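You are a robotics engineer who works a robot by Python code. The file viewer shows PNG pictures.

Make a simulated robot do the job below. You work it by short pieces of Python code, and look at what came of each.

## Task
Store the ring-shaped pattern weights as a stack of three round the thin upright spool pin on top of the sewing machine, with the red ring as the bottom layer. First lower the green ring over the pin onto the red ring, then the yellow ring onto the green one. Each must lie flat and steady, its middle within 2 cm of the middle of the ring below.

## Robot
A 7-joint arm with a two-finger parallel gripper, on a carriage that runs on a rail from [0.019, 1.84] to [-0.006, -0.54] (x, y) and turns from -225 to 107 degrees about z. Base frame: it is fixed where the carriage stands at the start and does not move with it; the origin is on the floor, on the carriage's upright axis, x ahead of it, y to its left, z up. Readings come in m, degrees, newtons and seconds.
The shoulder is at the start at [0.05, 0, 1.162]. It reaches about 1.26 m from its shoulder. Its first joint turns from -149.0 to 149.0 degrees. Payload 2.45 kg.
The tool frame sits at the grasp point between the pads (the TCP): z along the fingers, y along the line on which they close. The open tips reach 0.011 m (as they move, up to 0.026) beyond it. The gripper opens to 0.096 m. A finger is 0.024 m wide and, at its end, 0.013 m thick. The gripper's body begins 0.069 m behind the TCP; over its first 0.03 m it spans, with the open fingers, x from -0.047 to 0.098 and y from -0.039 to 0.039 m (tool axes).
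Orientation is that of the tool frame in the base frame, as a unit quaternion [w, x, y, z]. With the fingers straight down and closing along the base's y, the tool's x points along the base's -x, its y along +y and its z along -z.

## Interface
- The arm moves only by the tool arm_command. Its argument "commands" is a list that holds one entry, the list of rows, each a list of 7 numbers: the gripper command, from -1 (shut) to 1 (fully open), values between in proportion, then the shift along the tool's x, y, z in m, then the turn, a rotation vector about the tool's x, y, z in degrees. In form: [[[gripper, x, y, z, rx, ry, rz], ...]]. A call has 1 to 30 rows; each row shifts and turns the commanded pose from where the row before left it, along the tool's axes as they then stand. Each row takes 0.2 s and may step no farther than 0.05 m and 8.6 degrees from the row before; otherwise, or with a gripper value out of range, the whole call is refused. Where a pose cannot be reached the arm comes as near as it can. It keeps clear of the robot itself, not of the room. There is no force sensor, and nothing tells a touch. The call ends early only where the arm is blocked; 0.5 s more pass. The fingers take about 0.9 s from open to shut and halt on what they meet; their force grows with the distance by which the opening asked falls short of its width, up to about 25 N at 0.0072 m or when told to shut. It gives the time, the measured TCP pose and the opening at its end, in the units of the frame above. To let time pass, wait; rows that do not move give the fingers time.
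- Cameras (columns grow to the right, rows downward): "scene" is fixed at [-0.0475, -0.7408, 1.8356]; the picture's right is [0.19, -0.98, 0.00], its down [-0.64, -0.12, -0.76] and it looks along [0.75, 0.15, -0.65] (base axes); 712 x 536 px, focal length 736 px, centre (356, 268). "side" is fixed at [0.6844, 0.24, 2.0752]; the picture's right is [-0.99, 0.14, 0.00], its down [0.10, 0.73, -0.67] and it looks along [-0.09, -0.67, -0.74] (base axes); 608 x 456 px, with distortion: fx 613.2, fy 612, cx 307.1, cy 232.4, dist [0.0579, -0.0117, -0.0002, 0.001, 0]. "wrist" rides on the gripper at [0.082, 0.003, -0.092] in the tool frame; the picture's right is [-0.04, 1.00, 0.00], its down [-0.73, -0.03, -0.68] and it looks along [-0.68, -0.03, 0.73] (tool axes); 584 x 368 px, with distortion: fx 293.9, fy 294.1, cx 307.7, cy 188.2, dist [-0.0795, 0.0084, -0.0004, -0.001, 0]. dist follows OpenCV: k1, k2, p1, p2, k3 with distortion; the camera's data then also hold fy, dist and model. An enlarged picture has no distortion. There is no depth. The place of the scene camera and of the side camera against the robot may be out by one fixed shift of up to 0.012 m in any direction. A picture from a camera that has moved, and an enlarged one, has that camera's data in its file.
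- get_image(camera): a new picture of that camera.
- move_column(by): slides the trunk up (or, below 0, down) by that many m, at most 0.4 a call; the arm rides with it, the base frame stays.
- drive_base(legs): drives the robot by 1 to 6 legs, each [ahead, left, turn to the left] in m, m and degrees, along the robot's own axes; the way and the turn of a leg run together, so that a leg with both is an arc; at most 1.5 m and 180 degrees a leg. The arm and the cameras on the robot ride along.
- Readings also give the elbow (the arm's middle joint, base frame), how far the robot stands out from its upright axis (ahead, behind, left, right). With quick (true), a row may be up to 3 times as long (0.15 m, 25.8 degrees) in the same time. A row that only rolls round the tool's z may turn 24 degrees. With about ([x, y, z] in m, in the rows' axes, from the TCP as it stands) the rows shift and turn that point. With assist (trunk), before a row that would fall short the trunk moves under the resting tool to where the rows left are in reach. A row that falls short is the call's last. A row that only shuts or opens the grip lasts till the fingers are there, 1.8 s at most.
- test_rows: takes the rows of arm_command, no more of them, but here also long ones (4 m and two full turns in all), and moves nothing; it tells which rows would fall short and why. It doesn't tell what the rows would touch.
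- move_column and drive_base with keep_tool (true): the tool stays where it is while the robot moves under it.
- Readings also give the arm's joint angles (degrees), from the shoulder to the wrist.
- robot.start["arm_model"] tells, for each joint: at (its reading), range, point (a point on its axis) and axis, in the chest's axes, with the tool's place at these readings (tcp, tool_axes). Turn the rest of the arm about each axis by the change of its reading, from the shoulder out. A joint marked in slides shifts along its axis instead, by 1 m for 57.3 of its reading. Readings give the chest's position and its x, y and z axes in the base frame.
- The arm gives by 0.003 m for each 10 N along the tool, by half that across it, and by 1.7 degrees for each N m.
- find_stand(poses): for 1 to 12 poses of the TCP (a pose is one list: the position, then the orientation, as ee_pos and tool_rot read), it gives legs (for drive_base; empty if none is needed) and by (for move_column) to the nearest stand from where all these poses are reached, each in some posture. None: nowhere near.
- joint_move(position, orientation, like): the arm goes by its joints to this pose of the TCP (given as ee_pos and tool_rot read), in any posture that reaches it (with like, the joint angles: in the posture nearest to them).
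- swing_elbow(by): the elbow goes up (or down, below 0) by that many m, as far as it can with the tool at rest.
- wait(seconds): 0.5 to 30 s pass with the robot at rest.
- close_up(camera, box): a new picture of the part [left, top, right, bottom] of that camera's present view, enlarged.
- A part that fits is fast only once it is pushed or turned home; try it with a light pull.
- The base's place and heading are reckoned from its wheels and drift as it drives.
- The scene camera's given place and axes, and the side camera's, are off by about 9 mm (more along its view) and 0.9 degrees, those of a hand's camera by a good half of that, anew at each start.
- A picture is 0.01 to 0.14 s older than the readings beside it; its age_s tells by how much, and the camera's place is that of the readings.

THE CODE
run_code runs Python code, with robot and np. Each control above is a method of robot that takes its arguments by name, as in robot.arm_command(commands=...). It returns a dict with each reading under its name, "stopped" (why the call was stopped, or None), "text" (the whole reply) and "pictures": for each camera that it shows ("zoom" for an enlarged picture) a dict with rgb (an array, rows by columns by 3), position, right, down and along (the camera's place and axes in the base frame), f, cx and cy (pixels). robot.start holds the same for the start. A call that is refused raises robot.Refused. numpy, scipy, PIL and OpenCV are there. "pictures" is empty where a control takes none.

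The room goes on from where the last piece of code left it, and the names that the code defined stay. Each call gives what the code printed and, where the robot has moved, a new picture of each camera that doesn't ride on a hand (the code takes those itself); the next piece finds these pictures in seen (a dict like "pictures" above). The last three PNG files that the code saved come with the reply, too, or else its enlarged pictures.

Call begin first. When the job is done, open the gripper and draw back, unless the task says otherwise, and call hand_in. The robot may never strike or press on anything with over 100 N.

Request:
begin()

```text
The code runs in /workdir/runs/start0.
time_s: 0.0
ee_pos: [0.0742, -0.7173, 1.2863]
tool_rot: [0.0, 0.0, 1.0, -0.001]
width: 0.096
joint angles: [88.1, 115.4, 9.6, 9.6, 0.0, -115.2, -88.1]
elbow: [0.0701, -0.6247, 1.4614]
trunk travel left (down, up): [-0.667, 0.043]
robot x, y, heading: [0.0005, 0.002, -0.3]
stands out: [0.219, 0.219, 2.051, 0.787]
chest position: [0.0, -0.0005, 1.1624]
chest axes: [[1.0, 0.0, 0.0], [0.0, 1.0, 0.0], [0.0, 0.0, 1.0]]
at 0 s; pictures: scene, side
```

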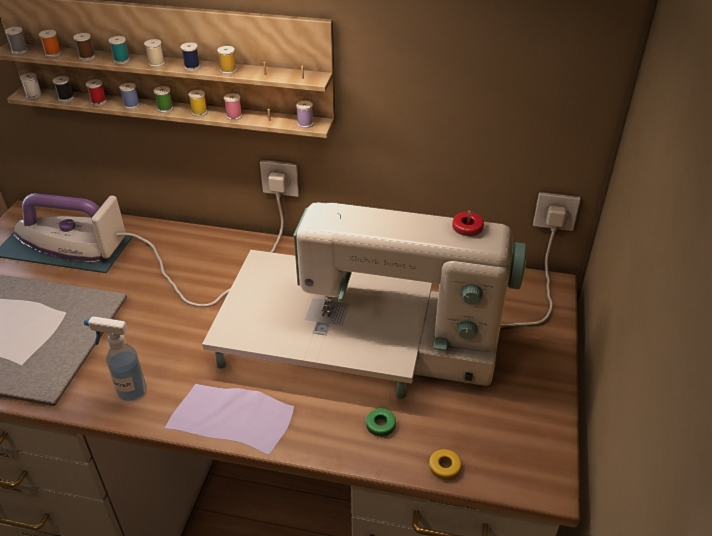

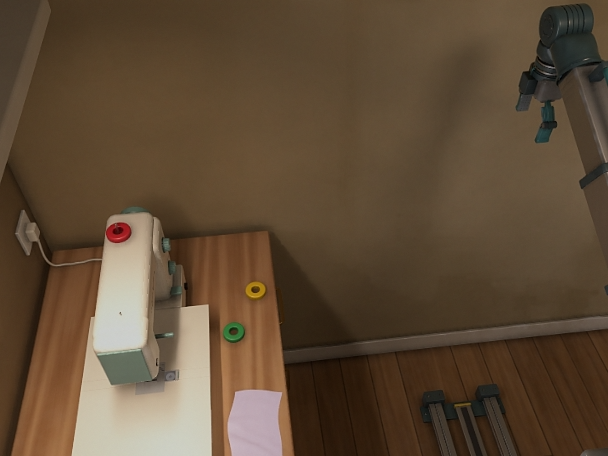

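```python
import json
print({k:v for k,v in robot.start.items() if k not in('pictures','text')})
for k,p in robot.start['pictures'].items(): print(k,{a:b for a,b in p.items() if a!='rgb'})
from PIL import Image
def save(p,n): Image.fromarray(p['rgb']).save(n)
r=robot.close_up(camera='scene',box=[420,180,540,270]); z1=r['pictures']['zoom']; save(z1,'a.png'); print({a:b for a,b in z1.items() if a!='rgb'})
r=robot.close_up(camera='scene',box=[350,390,480,490]); z2=r['pictures']['zoom']; save(z2,'b.png')
r=robot.close_up(camera='side',box=[70,195,170,270]); z3=r['pictures']['zoom']; save(z3,'c.png')
```

```text
{'stopped': None, 'time_s': 0.0, 'ee_pos': [0.0742, -0.7173, 1.2863], 'tool_rot': [0.0, 0.0, 1.0, -0.001], 'width': 0.096, 'joint angles': [88.1, 115.4, 9.6, 9.6, 0.0, -115.2, -88.1], 'elbow': [0.0701, -0.6247, 1.4614], 'trunk travel left (down, up)': [-0.667, 0.043], 'robot x, y, heading': [0.0005, 0.002, -0.3], 'stands out': [0.219, 0.219, 2.051, 0.787], 'chest position': [0.0, -0.0005, 1.1624], 'chest axes': [[1.0, 0.0, 0.0], [0.0, 1.0, 0.0], [0.0, 0.0, 1.0]], 'arm_model': {'at': [88.06, 115.39, 9.56, 9.56, 0.01, -115.16, -88.07], 'range': [[-147.0, 147.0], [38.0, 138.0], [0.0, 17.0], [0.0, 17.0], [-164.0, 164.0], [-115.0, 115.0], [-172.0, 172.0]], 'point': [[0.05, 0.0, -0.13], [0.05, 0.0, 0.0], [0.0655, -0.4576, 0.2174], [0.0712, -0.6263, 0.2975], [0.0712, -0.6263, 0.2975], [0.0742, -0.7166, 0.3404], [0.0742, -0.7169, 0.2754]], 'axis': [[0.0, 0.0, -1.0], [-0.9994, -0.0338, 0.0], [0.0305, -0.9029, 0.4288], [0.0305, -0.9029, 0.4288], [0.0305, -0.9029, 0.4288], [-0.9994, -0.0338, -0.0001], [0.0003, -0.004, -1.0]], 'slides': [False, False, True, True, False, False, False], 'tcp': [0.0743, -0.7175, 0.1238], 'tool_axes': [[-1.0, -0.0002, -0.0003], [-0.0002, 1.0, -0.004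], [0.0003, -0.004, -1.0]]}}
scene {'position': array([-0.0475, -0.7408,  1.8356]), 'right': array([ 0.1921, -0.9814,  0.    ]), 'down': array([-0.6379, -0.1249, -0.76  ]), 'along': array([ 0.7458,  0.146 , -0.65  ]), 'f': 736.3, 'cx': 356.0, 'cy': 268.0, 'age_s': 0.086}
wrist {'position': array([-0.0065, -0.7144,  1.3777]), 'right': array([ 0.0403,  0.9992, -0.0044]), 'down': array([ 0.7327, -0.0266,  0.68  ]), 'along': array([ 0.6793, -0.0307, -0.7332]), 'f': 293.9, 'cx': 307.7, 'cy': 188.2, 'fy': 294.1, 'dist': array([-0.0795,  0.0084, -0.0004, -0.001 ,  0.    ]), 'model': 'radial', 'age_s': 0.087}
side {'position': array([0.6844, 0.24  , 2.0752]), 'right': array([-0.9906,  0.1366,  0.    ]), 'down': array([ 0.1011,  0.7329, -0.6727]), 'along': array([-0.0919, -0.6664, -0.7399]), 'f': 613.2, 'cx': 307.1, 'cy': 232.4, 'fy': 612.0, 'dist': array([ 0.0579, -0.0117, -0.0002,  0.001 ,  0.    ]), 'model': 'radial', 'age_s': 0.111}
{'position': array([-0.0475, -0.7408,  1.8356]), 'right': array([ 0.1921, -0.9814,  0.    ]), 'down': array([-0.6379, -0.1249, -0.76  ]), 'along': array([ 0.7458,  0.146 , -0.65  ]), 'f': 4368.9, 'cx': -379.7, 'cy': 523.1, 'age_s': 0.086}
at 0 s; pictures: a.png, b.png, c.png
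```

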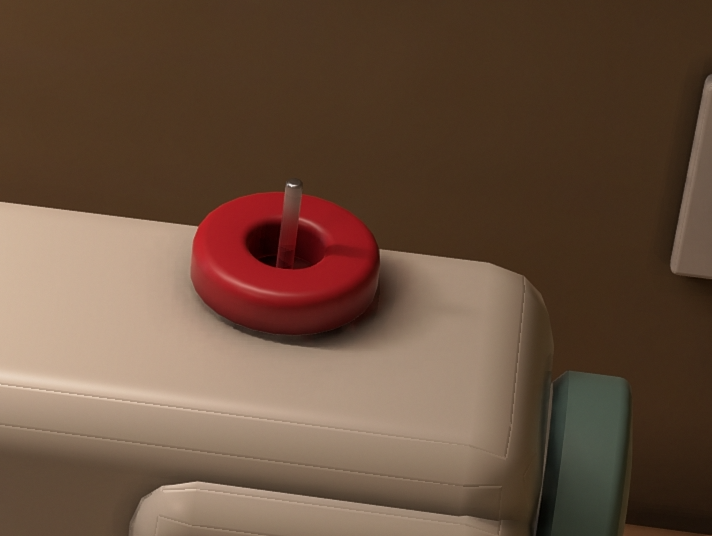

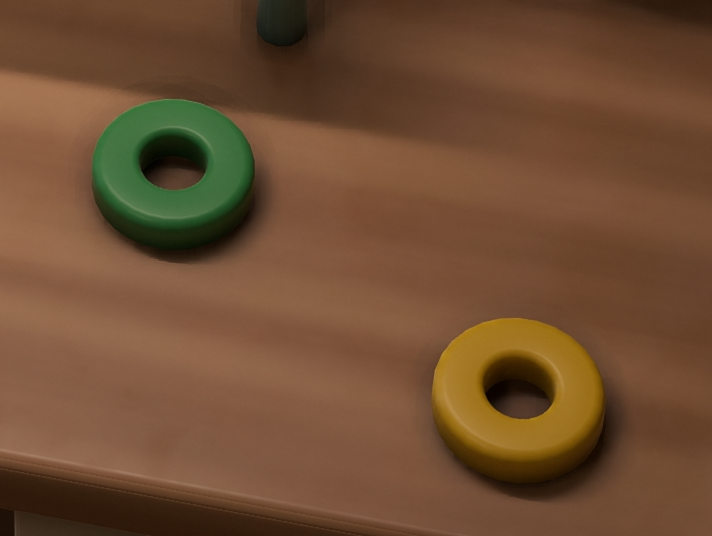

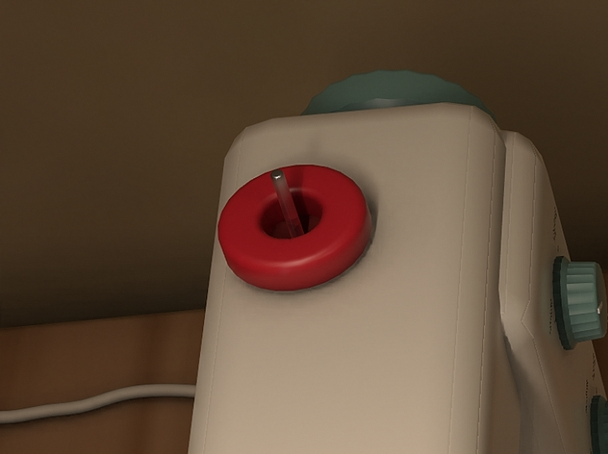

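```python
import cv2
from scipy.spatial.transform import Rotation as R
def ray(p,u,v):
    if 'dist' in p and p.get('dist') is not None:
        K=np.array([[p['f'],0,p['cx']],[0,p.get('fy',p['f']),p['cy']],[0,0,1]])
        x,y=cv2.undistortPoints(np.array([[[u,v]]],float),K,np.array(p['dist'],float))[0,0]
    else:
        x=(u-p['cx'])/p['f']; y=(v-p['cy'])/p.get('fy',p['f'])
    d=np.array(p['right'])*x+np.array(p['down'])*y+np.array(p['along'])
    return np.array(p['position'],float), d/np.linalg.norm(d)
def tri(rays):
    A=np.zeros((3,3));b=np.zeros(3)
    for o,d in rays:
        M=np.eye(3)-np.outer(d,d);A+=M;b+=M@o
    X=np.linalg.solve(A,b)
    return X,[np.linalg.norm(np.cross(X-o,d)) for o,d in rays]
def onz(p,u,v,z):
    o,d=ray(p,u,v); return o+d*(z-o[2])/d[2]
def proj(p,X):
    q=np.array(X)-p['position']; x=q@p['right']/(q@p['along']); y=q@p['down']/(q@p['along'])
    if p.get('dist') is not None:
        k1,k2,p1,p2,k3=p['dist'];r2=x*x+y*y;s=1+k1*r2+k2*r2*r2+k3*r2**3
        x,y=x*s+2*p1*x*y+p2*(r2+2*x*x),y*s+p1*(r2+2*y*y)+2*p2*x*y
    return np.array([p['cx']+p['f']*x,p['cy']+p.get('fy',p['f'])*y])
z4=robot.close_up(camera='side',box=[200,270,300,345])['pictures']['zoom']; save(z4,'d.png')
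print('pin tip',tri([ray(z1,294,183),ray(z3,277,174)]))
print('red top',tri([ray(z1,286,242),ray(z3,291,212)]))
S=robot.start['pictures']
print('green',tri([ray(z2,174,157),ray(S['side'],233.5,330.5)]))
print('yellow',tri([ray(z2,519,383),ray(S['side'],255.5,288.5)]))
print('desk corner',tri([ray(S['scene'],579,516),ray(S['side'],268,231)]))
print('desk back corner',tri([ray(S['scene'],576,274),ray(S['side'],54,250)]))
```

```text
pin tip (array([ 0.97641387, -0.73190725,  1.09588248]), [np.float64(0.006298448247893485), np.float64(0.006298448247893733)])
red top (array([ 0.97594747, -0.73176525,  1.07539174]), [np.float64(0.006159915066154885), np.float64(0.006159915066154901)])
green (array([ 0.75379013, -0.62437383,  0.78800968]), [np.float64(0.006059253783224466), np.float64(0.0060592537832245925)])
yellow (array([ 0.68874299, -0.74509625,  0.78872496]), [np.float64(0.00502847329034719), np.float64(0.005028473290347334)])
desk corner (array([ 0.63751193, -0.96268848,  0.77158932]), [np.float64(0.00724225233216281), np.float64(0.00724225233216259)])
desk back corner (array([ 1.23475166, -0.9750034 ,  0.77159784]), [np.float64(0.0088602051972706), np.float64(0.008860205197270718)])
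at 0 s; pictures: d.png
```

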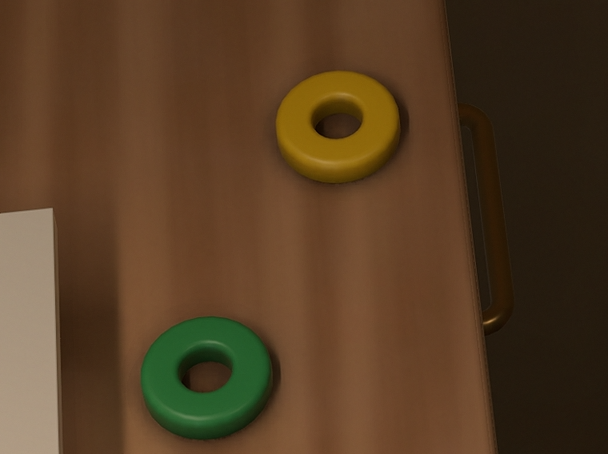

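```python
cur={'r':robot.start}
def Rq(q): return R.from_quat([q[1],q[2],q[3],q[0]])
def qR(r):
    q=r.as_quat(); return [q[3],q[0],q[1],q[2]]
def down(yaw=0): return R.from_euler('z',yaw,degrees=True)*Rq([0,0,1,0])
def show(r):
    print({k:r.get(k) for k in ('stopped','time_s','ee_pos','tool_rot','width','joint angles','robot x, y, heading','chest position')})
def mkrows(wps,g,step=0.04,astep=7,start=None):
    r=cur['r']; p=np.array(r['ee_pos']); Q=Rq(r['tool_rot'])
    if start is not None: p,Q=start
    rows=[]
    for P,T in wps:
        P=np.array(P,float); rv=(Q.inv()*T).as_rotvec()
        n=max(1,int(np.ceil(max(np.linalg.norm(P-p)/step,np.degrees(np.linalg.norm(rv))/astep))))
        dp=(P-p)/n; dq=R.from_rotvec(rv/n)
        for i in range(n):
            rows.append([g]+list(Q.inv().apply(dp))+list(np.degrees(rv/n))); Q=Q*dq
        p=P
    return [[float(x) for x in row] for row in rows]
def run(rows):
    for i in range(0,len(rows),30):
        r=robot.arm_command(commands=[rows[i:i+30]]); cur['r']=r
        if r['stopped']: print(r['text']); break
    show(r); return r
def go(P,T,g,step=0.04,astep=7): return run(mkrows([(P,T)],g,step,astep))
wps=[([0.05+0.72*np.cos(a),0.72*np.sin(a),1.25],down()) for a in np.radians([-80,-65,-50,-35,-20,-10])]
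rows=mkrows(wps,1,step=0.048)
print(len(rows)); print(robot.test_rows(commands=[rows])['text'])
print(robot.find_stand(poses=[[0.976,-0.732,1.17,0,0,1,0],[0.976,-0.732,1.09,0,0,1,0],[0.754,-0.624,0.79,0,0,1,0],[0.689,-0.745,0.79,0,0,1,0],[0.689,-0.745,1.17,0,0,1,0]])['text'])
```

```text
22
every row is in reach
legs: [[-0.0056, -0.5372, 0.0]]
by: 0.0
at 0 s; pictures: scene, side
```

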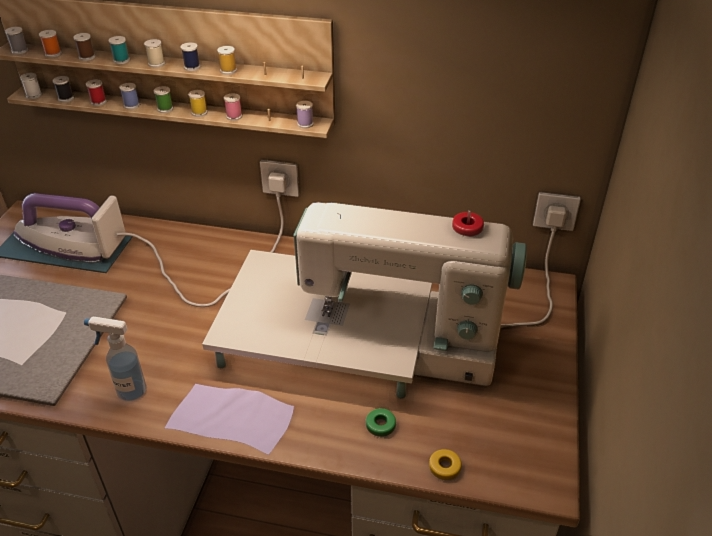

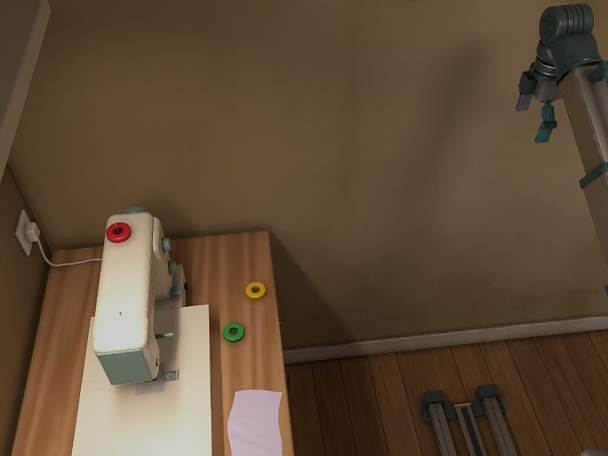

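```python
run(rows)
r=robot.drive_base(legs=[[-0.005,-0.50,0]]); cur['r']=r; show(r)
w=robot.get_image(camera='wrist')['pictures']['wrist']; save(w,'a.png')
```

```text
{'stopped': None, 'time_s': 5.0, 'ee_pos': [0.7581, -0.1268, 1.2472], 'tool_rot': [0.0, 0.0, 1.0, -0.002], 'width': 0.096, 'joint angles': [10.0, 112.7, 9.2, 9.2, -0.4, -112.7, -10.1], 'robot x, y, heading': [0.0005, 0.002, -0.3], 'chest position': [0.0, -0.0007, 1.1624]}
{'stopped': None, 'time_s': 8.1, 'ee_pos': [0.7552, -0.6246, 1.2483], 'tool_rot': [0.0, -0.002, 1.0, -0.001], 'width': 0.096, 'joint angles': [10.1, 112.8, 9.2, 9.2, -0.2, -112.7, -10.2], 'robot x, y, heading': [-0.0062, -0.5002, 0.3], 'chest position': [-0.0054, -0.5001, 1.1614]}
at 8 s; pictures: scene, side, a.png
```

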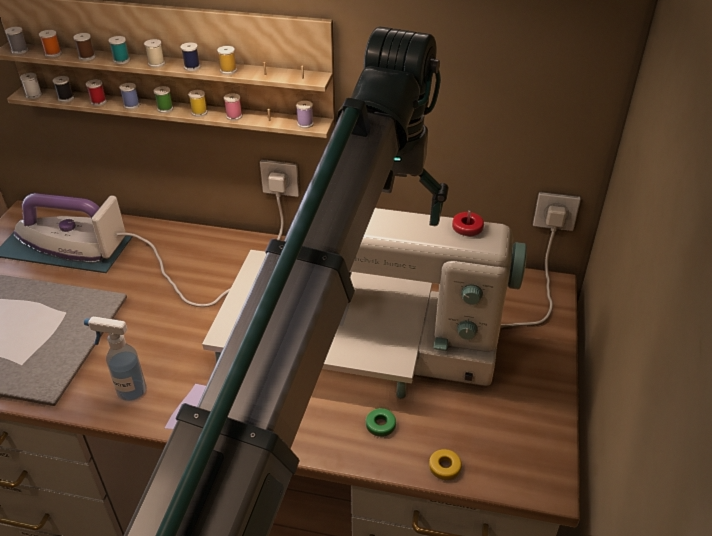

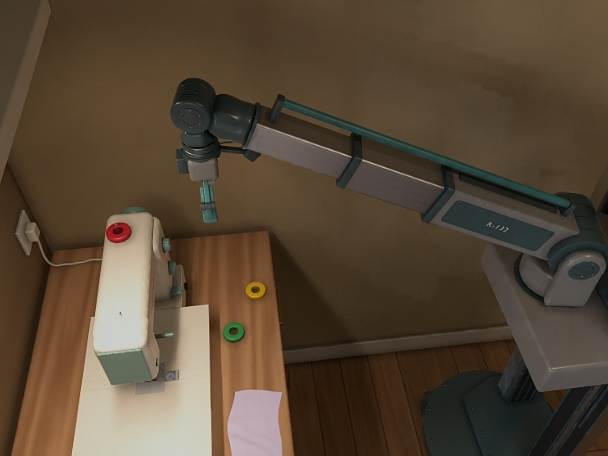

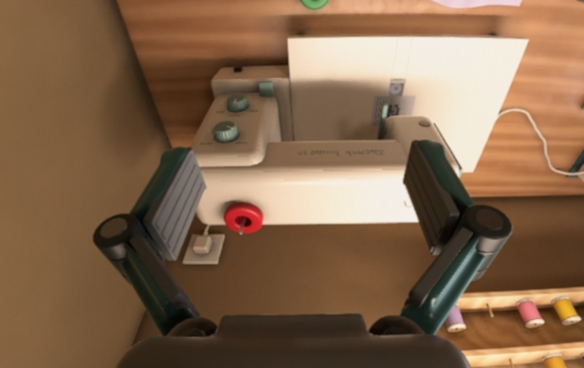

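```python
views=[]
def snap(X,name,half=45,tag=None):
    rr=robot.get_image(camera='wrist'); w=rr['pictures']['wrist']
    u,v=proj(w,X); hw=half*584/368
    l=int(np.clip(u-hw,0,584-2*hw)); t=int(np.clip(v-half,0,368-2*half))
    z=robot.close_up(camera='wrist',box=[l,t,int(l+2*hw),int(t+2*half)])['pictures']['zoom']
    r=cur['r']
    d=dict(tag=tag,w=w,z=z,p=np.array(r['ee_pos']),Q=Rq(r['tool_rot']))
    views.append(d)
    if name: save(z,name)
    return d
def montage(ims,name,cols=2):
    h,w=ims[0].shape[:2]; n=len(ims); rws=(n+cols-1)//cols
    M=np.zeros((rws*h,cols*w,3),np.uint8)
    for i,im in enumerate(ims): M[i//cols*h:i//cols*h+im.shape[0],i%cols*w:i%cols*w+im.shape[1]]=im[:h,:w]
    Image.fromarray(M).save(name)
RED=np.array([0.976,-0.732,1.075])
go([0.88,-0.732,1.20],down(),1); a=snap(RED,None,40,'red')
go([0.96,-0.732,1.16],down(),1); b=snap(RED,None,50,'red')
montage([a['w']['rgb'],a['z']['rgb'],b['w']['rgb'],b['z']['rgb']],'a.png')
print({k:v for k,v in b['w'].items() if k!='rgb'})
```

```text
{'stopped': None, 'time_s': 9.7, 'ee_pos': [0.8782, -0.7323, 1.1987], 'tool_rot': [-0.001, -0.002, 1.0, -0.001], 'width': 0.096, 'joint angles': [15.7, 106.3, 12.7, 12.7, -0.2, -106.4, -15.7], 'robot x, y, heading': [-0.0062, -0.5007, 0.3], 'chest position': [-0.0055, -0.5013, 1.1627]}
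{'stopped': None, 'time_s': 10.7, 'ee_pos': [0.9607, -0.7333, 1.161], 'tool_rot': [-0.002, 0.002, 1.0, -0.002], 'width': 0.096, 'joint angles': [14.3, 102.8, 14.6, 14.6, -0.2, -102.9, -13.9], 'robot x, y, heading': [-0.0062, -0.5007, 0.3], 'chest position': [-0.0055, -0.5014, 1.1627]}
Traceback (most recent call last):
  File "code5", line 20, in <module>
    montage([a['w']['rgb'],a['z']['rgb'],b['w']['rgb'],b['z']['rgb']],'a.png')
    ~~~~~~~^^^^^^^^^^^^^^^^^^^^^^^^^^^^^^^^^^^^^^^^^^^^^^^^^^^^^^^^^^^^^^^^^^^
  File "code5", line 15, in montage
    for i,im in enumerate(ims): M[i//cols*h:i//cols*h+im.shape[0],i%cols*w:i%cols*w+im.shape[1]]=im[:h,:w]
                                ~^^^^^^^^^^^^^^^^^^^^^^^^^^^^^^^^^^^^^^^^^^^^^^^^^^^^^^^^^^^^^^^
ValueError: could not broadcast input array from shape (368,584,3) into shape (372,584,3)
at 11 s; pictures: scene, side, 015_zoom.png, 018_zoom.png
```

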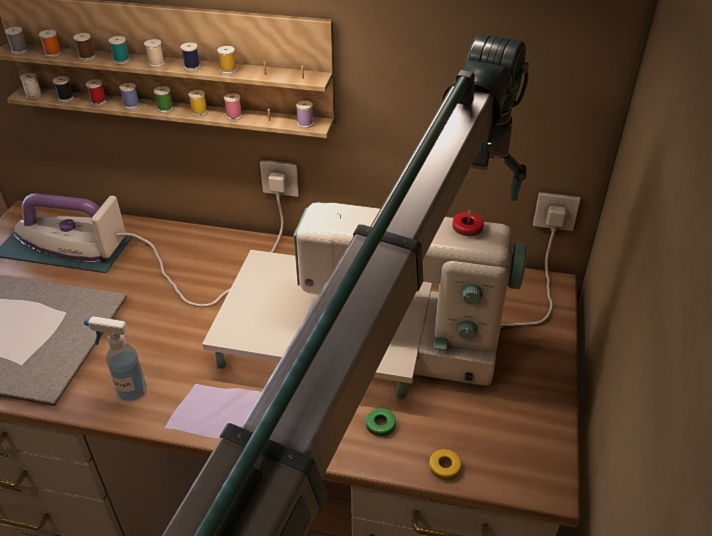

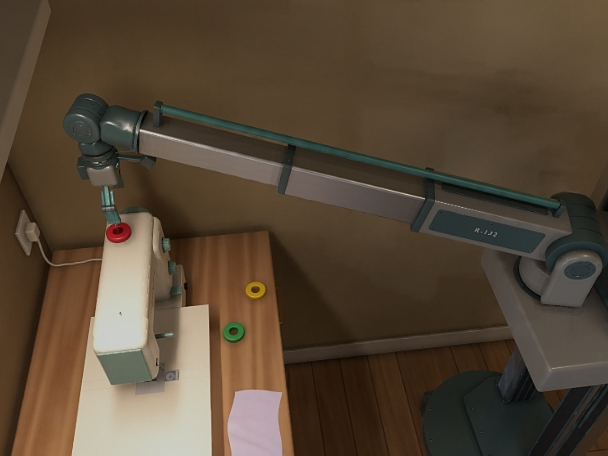

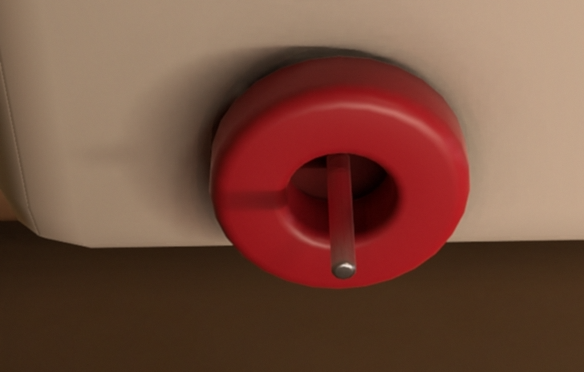

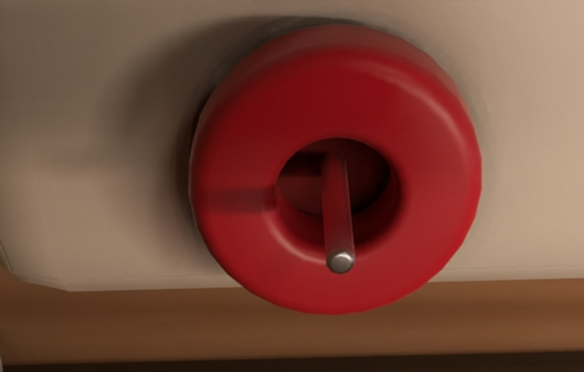

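```python
def montage(ims,name,cols=2):
    h=max(i.shape[0] for i in ims);w=max(i.shape[1] for i in ims); n=len(ims); rws=(n+cols-1)//cols
    M=np.zeros((rws*h,cols*w,3),np.uint8)
    for i,im in enumerate(ims): M[i//cols*h:i//cols*h+im.shape[0],i%cols*w:i%cols*w+im.shape[1]]=im
    Image.fromarray(M).save(name)
go([0.976,-0.71,1.16],down(-85),1); c=snap(RED,None,50,'red')
go([0.976,-0.655,1.16],down(-85),1); d=snap(RED,None,50,'red')
go([0.976,-0.755,1.16],down(85),1); e=snap(RED,None,50,'red')
go([0.90,-0.732,1.14],down(0),1); f=snap(RED,None,50,'red')
montage([v['z']['rgb'] for v in views],'a.png')
```

```text
{'stopped': None, 'time_s': 13.8, 'ee_pos': [0.9763, -0.7108, 1.1595], 'tool_rot': [0.001, 0.677, 0.736, 0.002], 'width': 0.096, 'joint angles': [12.9, 102.7, 14.8, 14.8, 0.2, -102.5, 72.5], 'robot x, y, heading': [-0.0062, -0.5007, 0.3], 'chest position': [-0.0052, -0.5014, 1.1627]}
{'stopped': None, 'time_s': 14.9, 'ee_pos': [0.9757, -0.655, 1.1595], 'tool_rot': [0.0, 0.676, 0.736, 0.002], 'width': 0.096, 'joint angles': [9.5, 102.8, 14.5, 14.5, 0.1, -102.6, 75.8], 'robot x, y, heading': [-0.0081, -0.5015, -0.1], 'chest position': [-0.0052, -0.5015, 1.1627]}
{'stopped': None, 'time_s': 20.3, 'ee_pos': [0.9766, -0.7539, 1.1612], 'tool_rot': [-0.002, -0.677, 0.736, 0.002], 'width': 0.096, 'joint angles': [15.4, 102.5, 15.2, 15.2, 0.0, -102.8, -100.4], 'robot x, y, heading': [-0.0081, -0.5014, -0.1], 'chest position': [-0.0052, -0.5014, 1.1627]}
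{'stopped': None, 'time_s': 23.4, 'ee_pos': [0.9012, -0.7303, 1.1383], 'tool_rot': [0.003, -0.002, 1.0, -0.001], 'width': 0.096, 'joint angles': [15.3, 102.3, 12.8, 12.8, 0.1, -101.9, -15.4], 'robot x, y, heading': [-0.0081, -0.5014, -0.1], 'chest position': [-0.0052, -0.5015, 1.1627]}
at 23 s; pictures: scene, side, a.png
```

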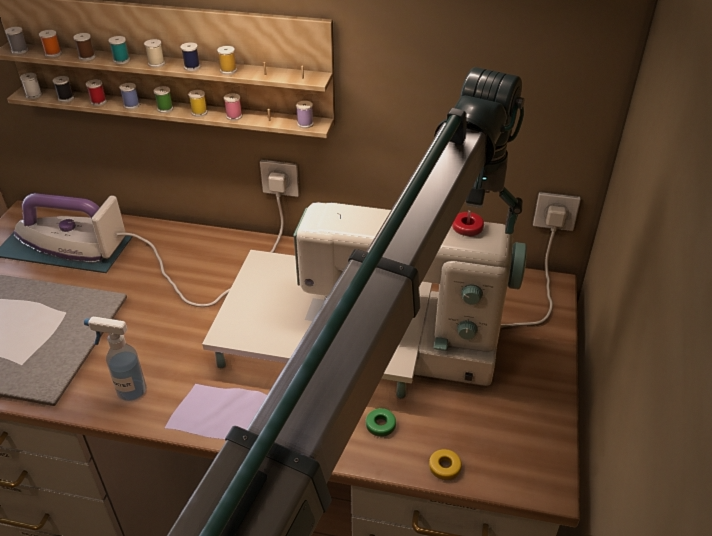

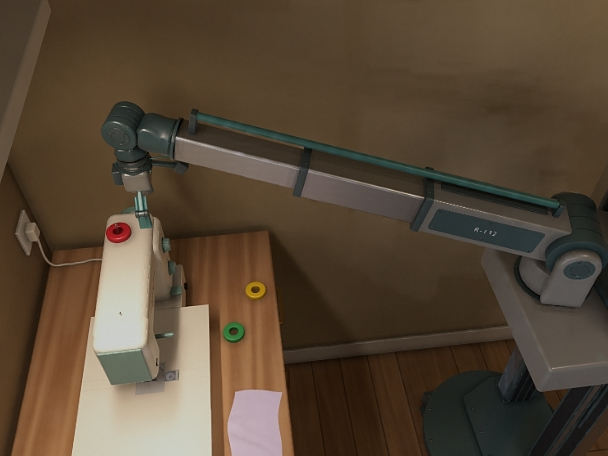

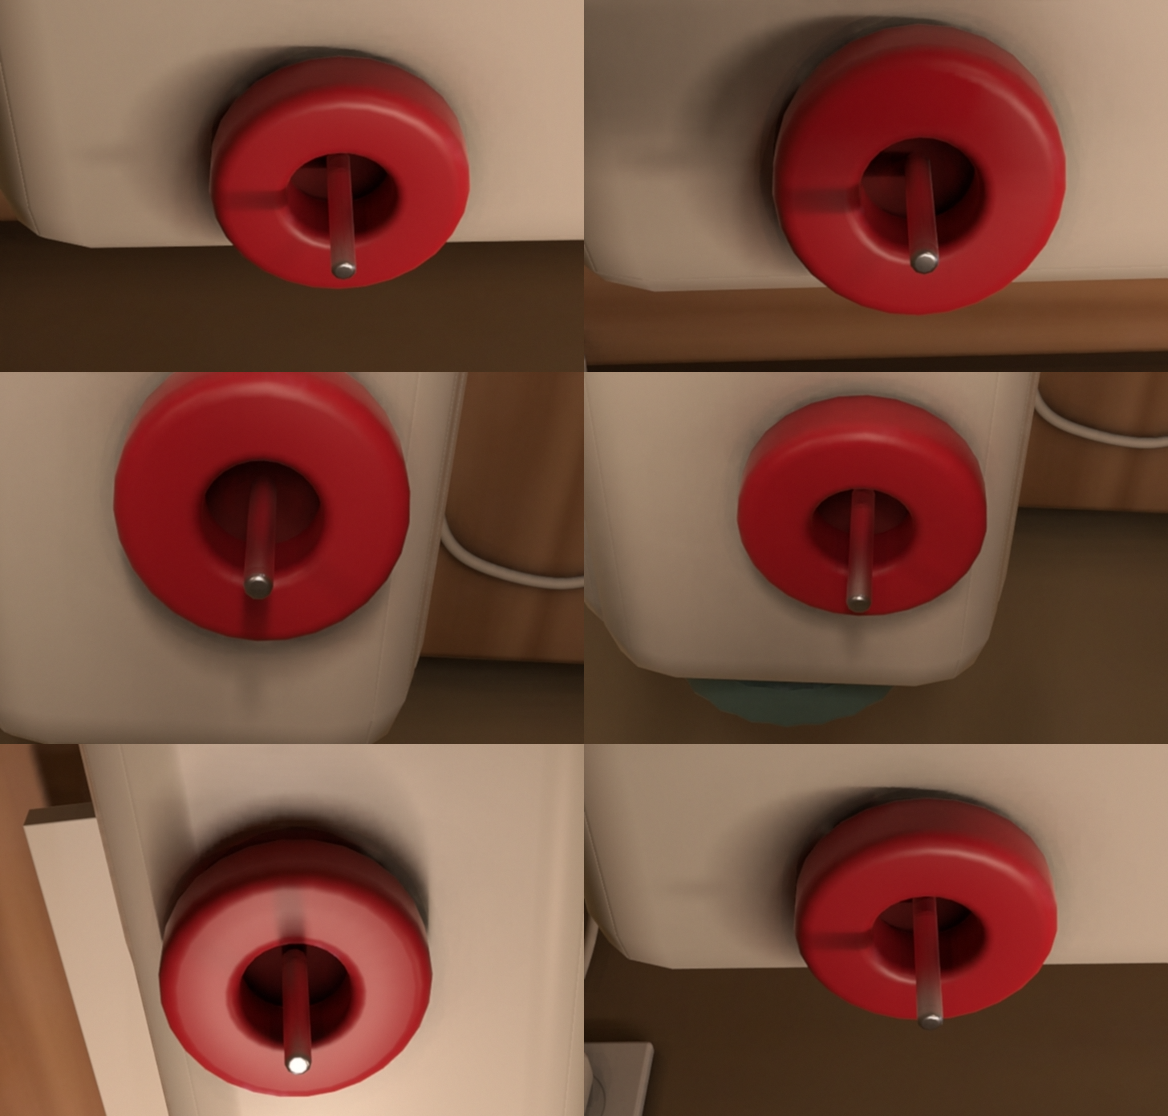

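```python
from scipy.optimize import least_squares
def mask(im,col):
    h=cv2.cvtColor(cv2.GaussianBlur(im,(3,3),0),cv2.COLOR_RGB2HSV).astype(int);H,S_,V=h[...,0],h[...,1],h[...,2]
    if col=='red': m=((H<5)|(H>170))&(S_>150)&(V>40)
    if col=='green': m=(H>45)&(H<90)&(S_>90)&(V>20)
    if col=='yellow': m=(H>=17)&(H<32)&(S_>185)&(V>50)
    return m.astype(np.uint8)
def contour(im,col,n=80):
    m=cv2.morphologyEx(mask(im,col),cv2.MORPH_OPEN,np.ones((3,3),np.uint8))
    cs,_=cv2.findContours(m,cv2.RETR_EXTERNAL,cv2.CHAIN_APPROX_NONE)
    c=max(cs,key=cv2.contourArea)[:,0,:]
    c=c[np.linspace(0,len(c)-1,n).astype(int)]
    ok=(c[:,0]>2)&(c[:,1]>2)&(c[:,0]<im.shape[1]-3)&(c[:,1]<im.shape[0]-3)
    return c[ok].astype(float)
def rays(v,pts,cal):
    z=v['z']; pts=np.atleast_2d(pts)
    D=np.outer((pts[:,0]+.5-z['cx'])/z['f'],z['right'])+np.outer((pts[:,1]+.5-z['cy'])/z['f'],z['down'])+z['along']
    D/=np.linalg.norm(D,axis=1)[:,None]
    Q=v['Q']; o=z['position']+Q.apply(cal[:3]); D=(Q*R.from_rotvec(cal[3:6])*Q.inv()).apply(D)
    return o,D
def sil(o,D,C,Ro,h,rr,axis=np.array([0,0,1.])):
    t0=(C-o)@D.T; ts=t0[:,None]+np.linspace(-.03,.03,121)[None]
    P=o+D[:,None,:]*ts[...,None]-C
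    zz=P@axis; rad=np.sqrt(np.maximum((P**2).sum(-1)-zz**2,0))
    a=rad-(Ro-rr); b=np.abs(zz)-(h/2-rr)
    s=np.hypot(np.maximum(a,0),np.maximum(b,0))+np.minimum(np.maximum(a,b),0)-rr
    return s.min(1)
tips=[(344,270),(341,262),(258,214),(274,231),(298,321),(347,276)]
for v,t in zip(views,tips): v['tip']=np.array(t,float); v['c']=contour(v['z']['rgb'],'red')
def res(x):
    cal=x[:6];T=x[6:9];C=x[9:12];out=[cal[:3]/0.004,cal[3:]/0.008]
    for v in views[:6]:
        o,D=rays(v,v['tip'],cal); out.append(np.cross(T-o,D[0])/0.0006)
        o,D=rays(v,v['c'],cal); out.append(sil(o,D,C,x[12],x[13],0.004)/0.003)
    return np.concatenate(out)
x0=np.r_[np.zeros(6),0.976,-0.732,1.096,0.976,-0.732,1.067,0.027,0.017]
s=least_squares(res,x0,loss='soft_l1',x_scale=0.001); x=s.x
print(np.round(x[:3],4),np.degrees(x[3:6]).round(2),x[6:].round(4))
print('sd',np.sqrt(np.diag(np.linalg.inv(s.jac.T@s.jac))).round(4))
ims=[]
for v in views[:6]:
    o,D=rays(v,v['tip'],x[:6]); e=np.linalg.norm(np.cross(x[6:9]-o,D[0]))
    o,D=rays(v,v['c'],x[:6]); print(round(e,4),sil(o,D,x[9:12],x[12],x[13],0.004).std().round(4))
    im=v['z']['rgb'].copy()
    for p in v['c']: cv2.circle(im,tuple(int(q) for q in p),2,(0,255,255),-1)
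    ims.append(im)
montage(ims,'a.png'); cal=x[:6].copy(); xr=x.copy()
```

```text
[0.0012 0.0045 0.0002] [-0.13  0.87  0.81] [ 0.9738 -0.7203  1.095   0.974  -0.7203  1.0654  0.0269  0.0144]
sd [0.0012 0.0011 0.004  0.0058 0.0068 0.0052 0.0004 0.0004 0.0043 0.0003
 0.0003 0.0044 0.0004 0.0013]
0.0003 0.0005
0.0008 0.0006
0.0008 0.0007
0.0005 0.0018
0.0008 0.0009
0.0005 0.0014
at 23 s; pictures: a.png
```

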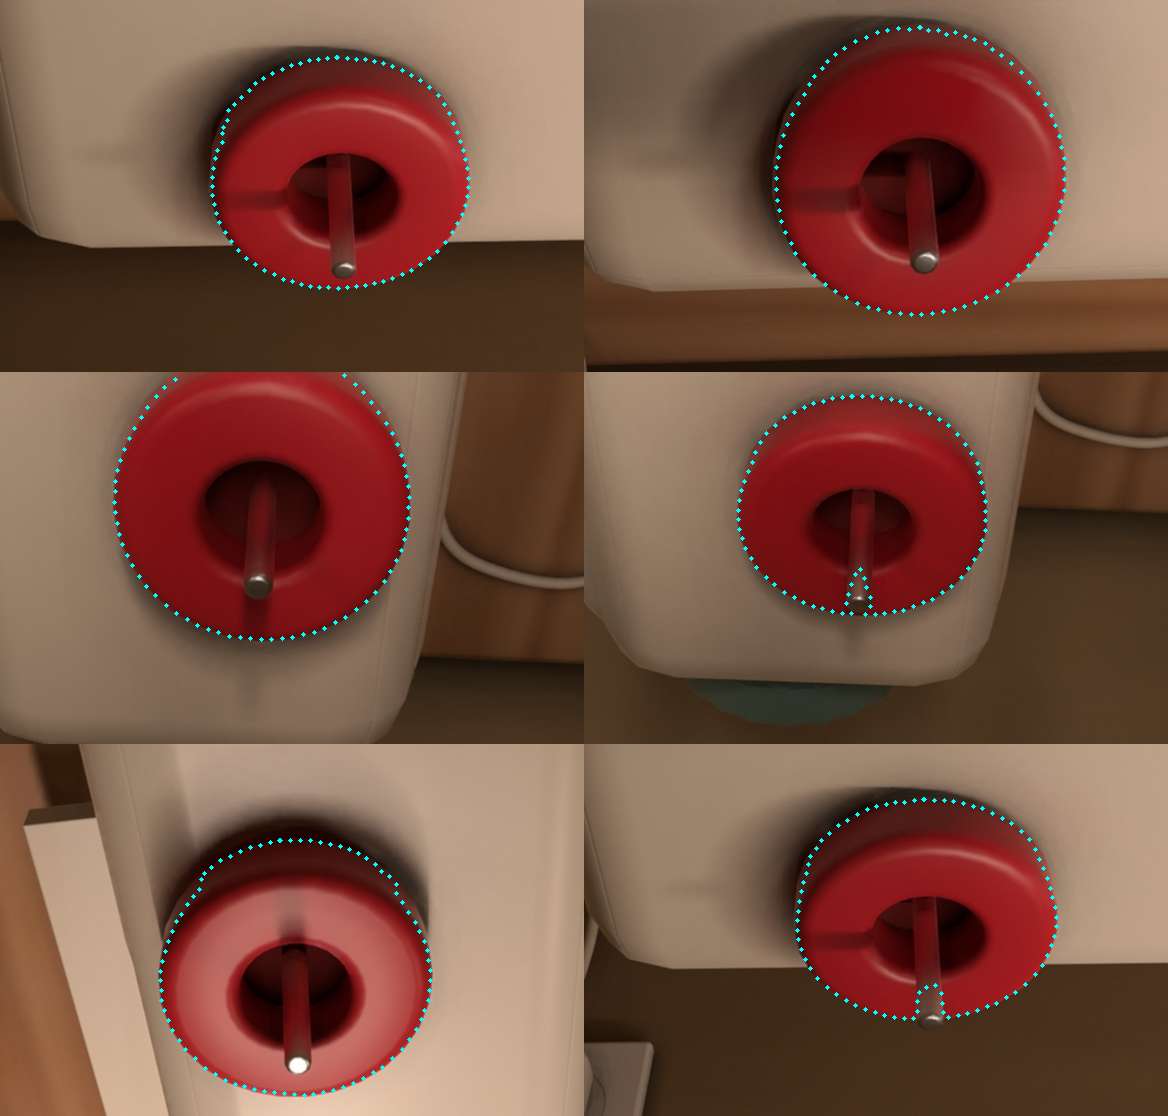

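```python
print('ext corner',tri([ray(S['scene'],414,376),ray(S['side'],208.5,304.5)]))
GR=np.array([0.752,-0.613,0.78])
run(mkrows([([0.80,-0.70,1.16],down()),([0.70,-0.613,1.10],down()),([0.68,-0.613,0.95],down())],1))
g1=snap(GR,None,45,'green')
go([0.70,-0.613,0.88],down(),1); g2=snap(GR,None,60,'green')
montage([g1['w']['rgb'],g1['z']['rgb'],g2['w']['rgb'],g2['z']['rgb']],'a.png')
```

```text
ext corner (array([ 0.80857783, -0.67052703,  0.84826576]), [np.float64(0.00870766940394691), np.float64(0.008707669403946763)])
{'stopped': None, 'time_s': 26.1, 'ee_pos': [0.6779, -0.6129, 0.9509], 'tool_rot': [0.002, 0.002, 1.0, 0.0], 'width': 0.096, 'joint angles': [10.3, 90.5, 5.3, 5.3, 0.1, -90.2, -10.0], 'robot x, y, heading': [-0.0081, -0.5014, -0.1], 'chest position': [-0.0052, -0.5014, 1.1627]}
{'stopped': None, 'time_s': 27.1, 'ee_pos': [0.7, -0.6156, 0.8804], 'tool_rot': [-0.002, 0.001, 1.0, 0.0], 'width': 0.096, 'joint angles': [10.0, 84.3, 6.0, 6.0, -0.1, -84.6, -9.6], 'robot x, y, heading': [-0.0081, -0.5014, -0.1], 'chest position': [-0.0053, -0.5014, 1.1627]}
at 27 s; pictures: scene, side, a.png
```

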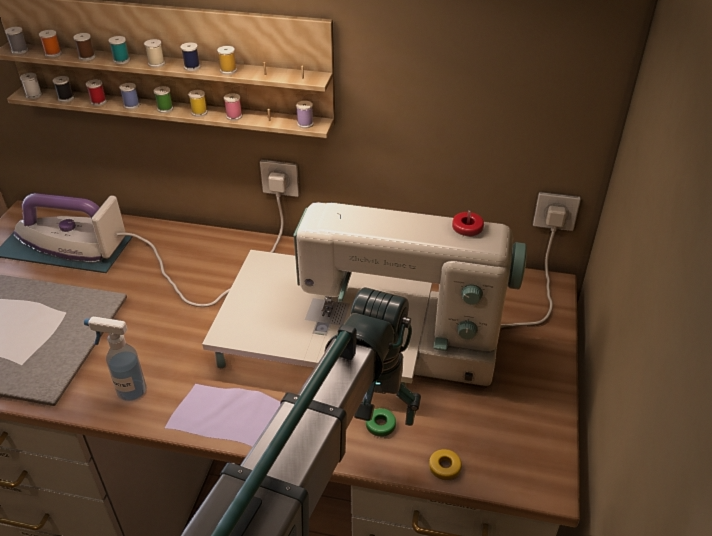

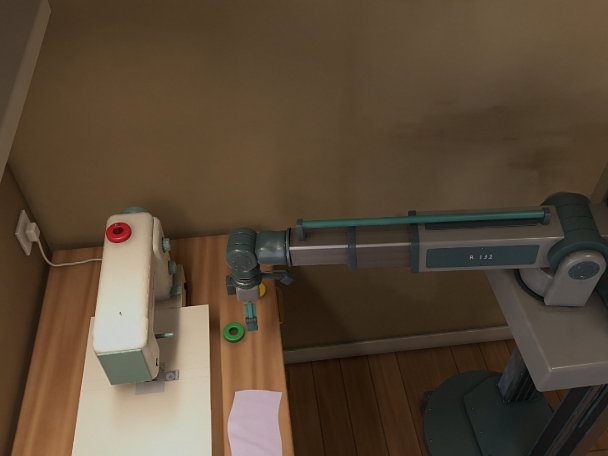

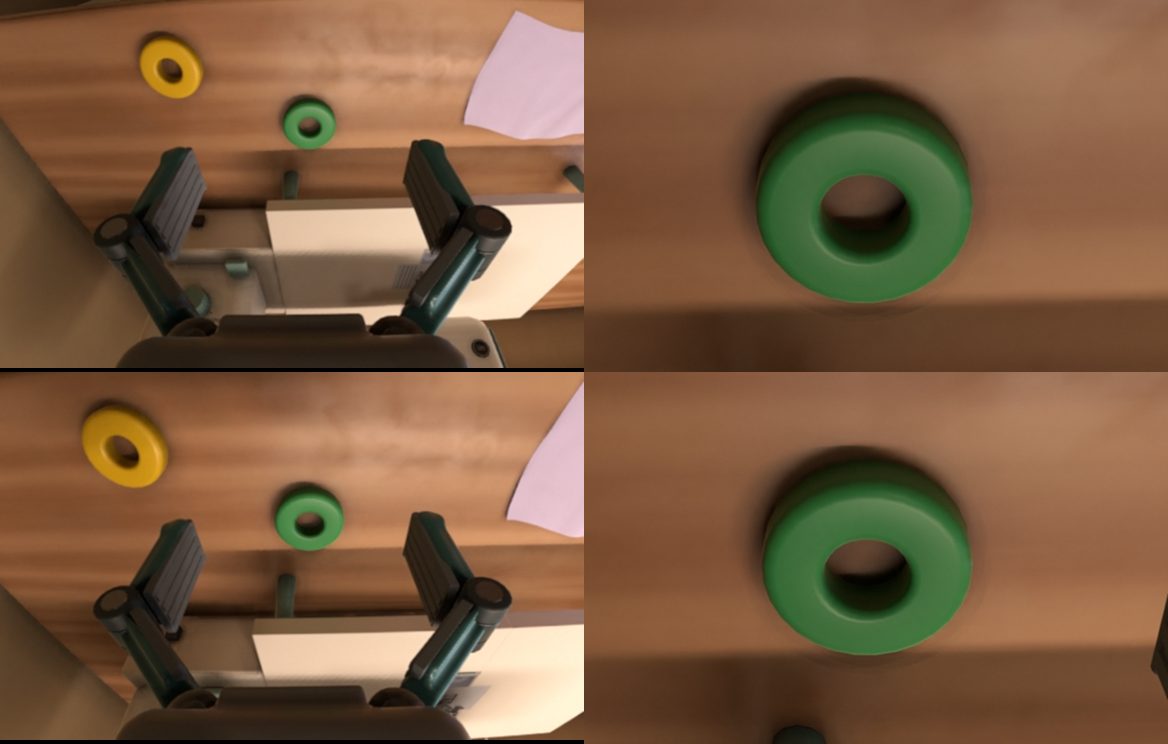

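```python
YE=np.array([0.687,-0.733,0.78])
y1=snap(YE,None,65,'yellow')
def fitring(vs,col,C0,Ro=None,h=None,cal_=None):
    c=cal if cal_ is None else cal_
    data=[rays(v,contour(v['z']['rgb'],col),c) for v in vs]
    def f(x): return np.concatenate([sil(o,D,x[:3],Ro or x[3],h or x[4],0.004) for o,D in data]+[[(x[3]-.027)*1e-3,(x[4]-.016)*1e-3]])/0.0005
    s=least_squares(f,np.r_[C0,0.027,0.016],loss='soft_l1',x_scale=0.001)
    print(col,s.x.round(4),'rms mm',(np.median(np.abs(s.fun))*.5).round(2)); return s.x
fitring([g1,g2],'green',GR); fitring([g1,g2],'green',GR,Ro=0.027)
fitring([y1],'yellow',YE,Ro=0.027)
fing={}
for wd in (0.096,0.07,0.053,0.0):
    g=wd/0.048-1
    r=run([[g,0,0,0,0,0,0]])
    fing[wd]=(robot.close_up(camera='wrist',box=[130,90,490,250])['pictures']['zoom'],robot.close_up(camera='side',box=[205,275,305,350])['pictures']['zoom'],r)
montage([fing[k][0]['rgb'] for k in fing],'a.png'); montage([fing[k][1]['rgb'] for k in fing],'b.png')
```

```text
green [ 7.546e-01 -6.135e-01  7.731e-01  3.260e-02  2.000e-04] rms mm 0.05
green [ 0.7532 -0.6132  0.7751  0.027   0.0073] rms mm 0.31
yellow [ 0.6832 -0.7355  0.7754  0.027   0.0157] rms mm 0.23
{'stopped': None, 'time_s': 27.3, 'ee_pos': [0.7, -0.6155, 0.8802], 'tool_rot': [-0.001, 0.001, 1.0, 0.0], 'width': 0.096, 'joint angles': [10.0, 84.3, 6.0, 6.0, -0.1, -84.5, -9.6], 'robot x, y, heading': [-0.0081, -0.5014, -0.1], 'chest position': [-0.0052, -0.5014, 1.1627]}
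{'stopped': None, 'time_s': 28.5, 'ee_pos': [0.6999, -0.6155, 0.8803], 'tool_rot': [-0.002, -0.002, 1.0, -0.001], 'width': 0.0699, 'joint angles': [10.0, 84.3, 6.0, 6.0, -0.1, -84.5, -10.1], 'robot x, y, heading': [-0.0081, -0.5014, -0.1], 'chest position': [-0.0052, -0.5014, 1.1627]}
{'stopped': None, 'time_s': 29.3, 'ee_pos': [0.6999, -0.6155, 0.8803], 'tool_rot': [-0.002, -0.002, 1.0, -0.001], 'width': 0.0528, 'joint angles': [10.0, 84.3, 6.0, 6.0, -0.1, -84.5, -10.1], 'robot x, y, heading': [-0.0081, -0.5014, -0.1], 'chest position': [-0.0052, -0.5014, 1.1627]}
{'stopped': None, 'time_s': 30.5, 'ee_pos': [0.6999, -0.6155, 0.8803], 'tool_rot': [-0.002, -0.002, 1.0, -0.001], 'width': 0.0, 'joint angles': [10.0, 84.3, 6.0, 6.0, -0.1, -84.5, -10.1], 'robot x, y, heading': [-0.0081, -0.5014, -0.1], 'chest position': [-0.0052, -0.5014, 1.1627]}
at 31 s; pictures: scene, side, a.png, b.png
```

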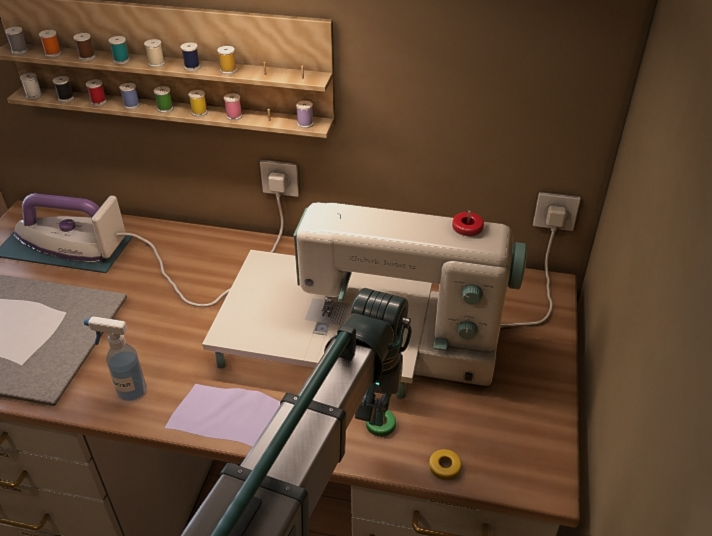

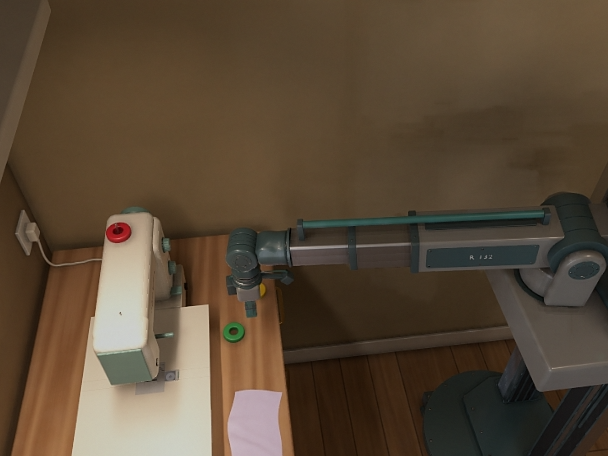

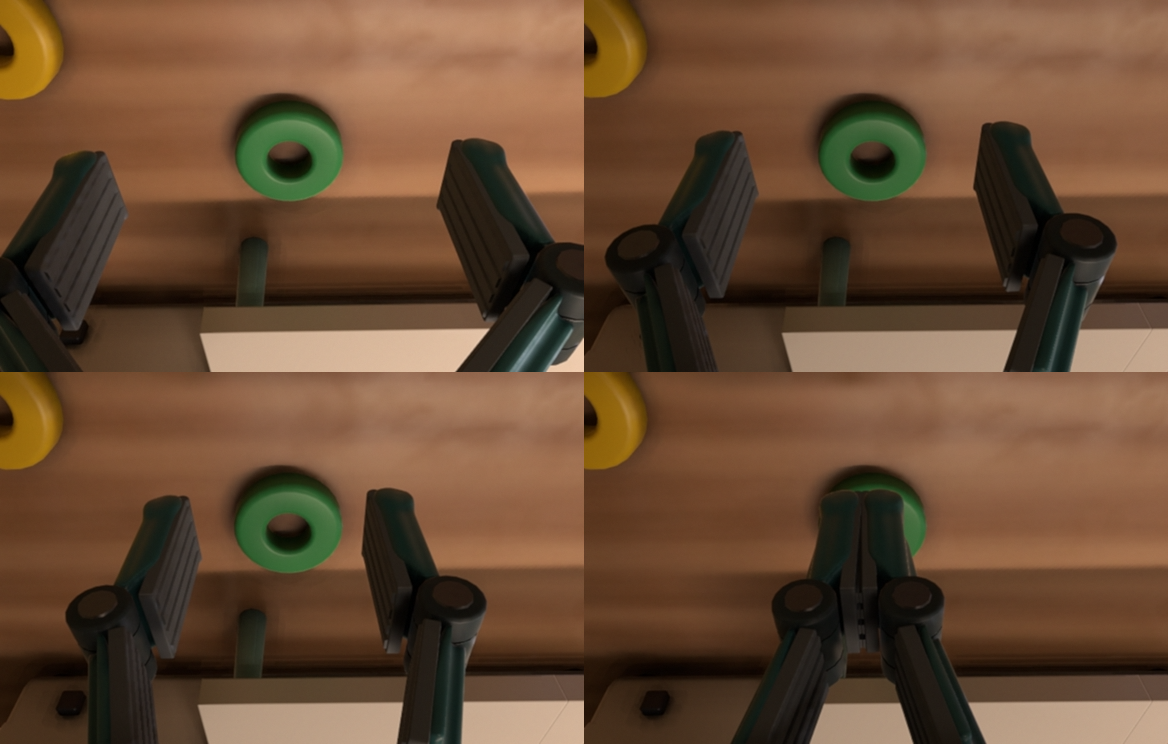

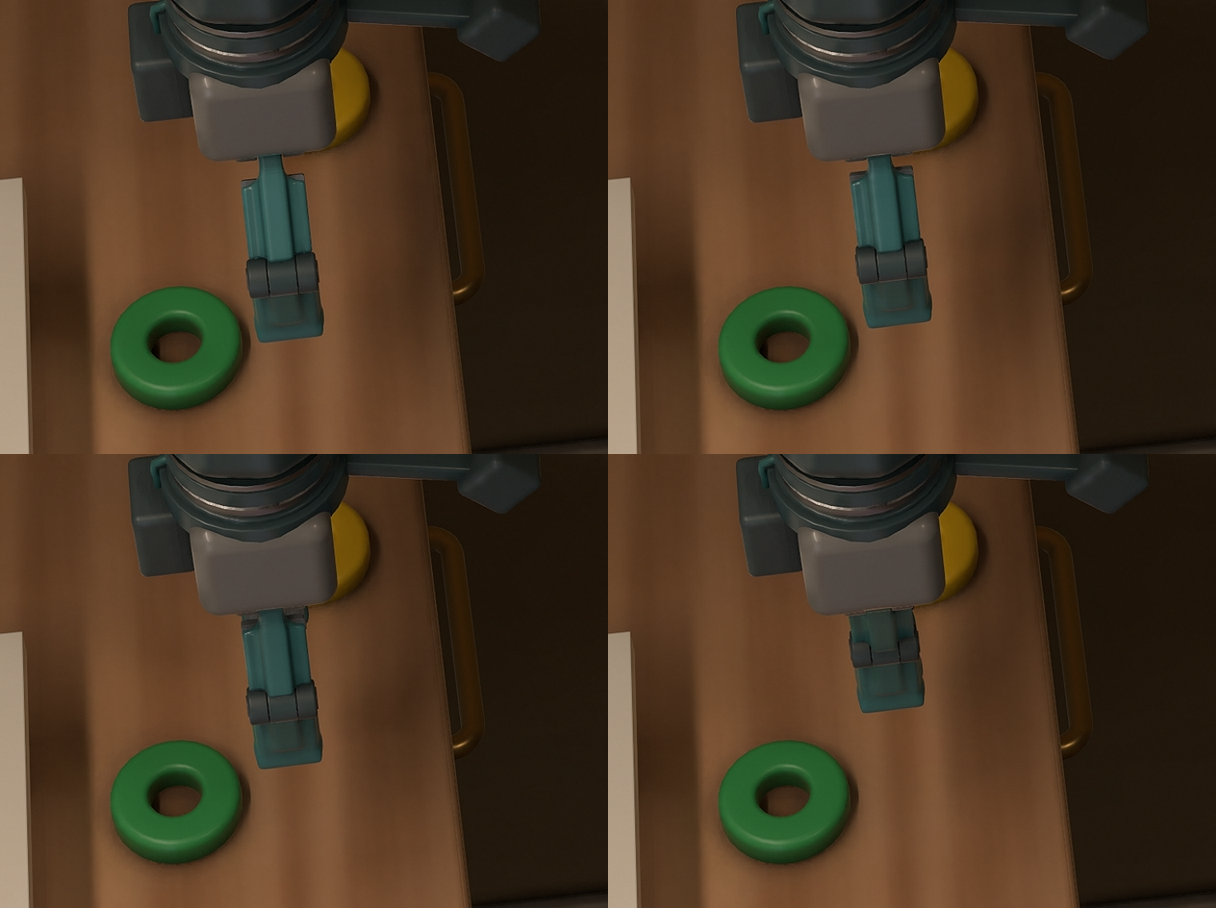

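```python
pts={0.096:[(104,152),(127,213),(456,140),(437,206)],0.07:[(157,131),(174,194),(398,123),(390,186)],0.053:[(188,125),(201,185),(368,118),(362,181)]}
for k,pp in pts.items():
    z,_,r=fing[k]; v=dict(z=z,Q=Rq(r['tool_rot']),p=np.array(r['ee_pos']))
    o,D=rays(v,np.array(pp,float),cal); o=v['Q'].inv().apply(o-v['p']); D=v['Q'].inv().apply(D)
    out=[]
    for i,j in((0,2),(1,3)):
        # both corners at the same x,z: find depth at which they are the width apart
        f=lambda zz:(o+D[j]*(zz-o[2])/D[j][2],o+D[i]*(zz-o[2])/D[i][2])
        zz=least_squares(lambda q:[(f(q[0])[0]-f(q[0])[1])[1]-r['width']],[0.02]).x[0]
        out+= [f(zz)[0].round(4),f(zz)[1].round(4)]
    print(k,out)
im=g2['z']['rgb']; print(im[85:125:3,283]); 
def mask(im,col):
    im=cv2.GaussianBlur(im,(5,5),0)
    h=cv2.cvtColor(im,cv2.COLOR_RGB2HSV).astype(int);H,S_,V=h[...,0],h[...,1],h[...,2]
    if col=='red': m=((H<5)|(H>170))&(S_>150)&(V>40)
    if col=='green': m=(H>22)&(H<90)&(S_>70)&(V>15)
    if col=='yellow': m=(H>=14)&(H<32)&(S_>185)&(V>40)
    return m.astype(np.uint8)
fitring([g1,g2],'green',GR); fitring([g1,g2],'green',GR,Ro=0.027);fitring([y1],'yellow',YE,Ro=0.027)
def drawc(v,col):
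    im=v['z']['rgb'].copy()
    for p in contour(im,col): cv2.circle(im,tuple(int(q) for q in p),1,(0,255,255),-1)
    return im
montage([drawc(g1,'green'),drawc(g2,'green'),drawc(y1,'yellow')],'a.png')
```

```text
0.096 [array([0.0125, 0.0511, 0.0144]), array([ 0.0139, -0.0449,  0.0144]), array([-0.012 ,  0.0503,  0.0157]), array([-0.0097, -0.0457,  0.0157])]
0.07 [array([0.0113, 0.0365, 0.0264]), array([ 0.0124, -0.0334,  0.0264]), array([-0.0116,  0.0364,  0.0261]), array([-0.0111, -0.0335,  0.0261])]
0.053 [array([0.012 , 0.0282, 0.0288]), array([ 0.0126, -0.0246,  0.0288]), array([-0.0116,  0.0278,  0.0293]), array([-0.0104, -0.025 ,  0.0293])]
[[ 34  22  10]
 [ 23  23   7]
 [ 20  28   8]
 [ 26  34  10]
 [ 31  39  13]
 [ 35  41  16]
 [ 36  44  16]
 [ 34  45  17]
 [ 31  49  18]
 [ 31  63  26]
 [ 34  76  34]
 [ 40  86  42]
 [ 48  96  48]
 [ 58 104  56]]
green [ 0.7551 -0.6134  0.7673  0.0279  0.017 ] rms mm 0.38
green [ 0.7521 -0.6133  0.7721  0.027   0.0181] rms mm 0.34
yellow [ 0.6816 -0.7331  0.7789  0.027   0.0153] rms mm 0.13
at 31 s; pictures: a.png
```

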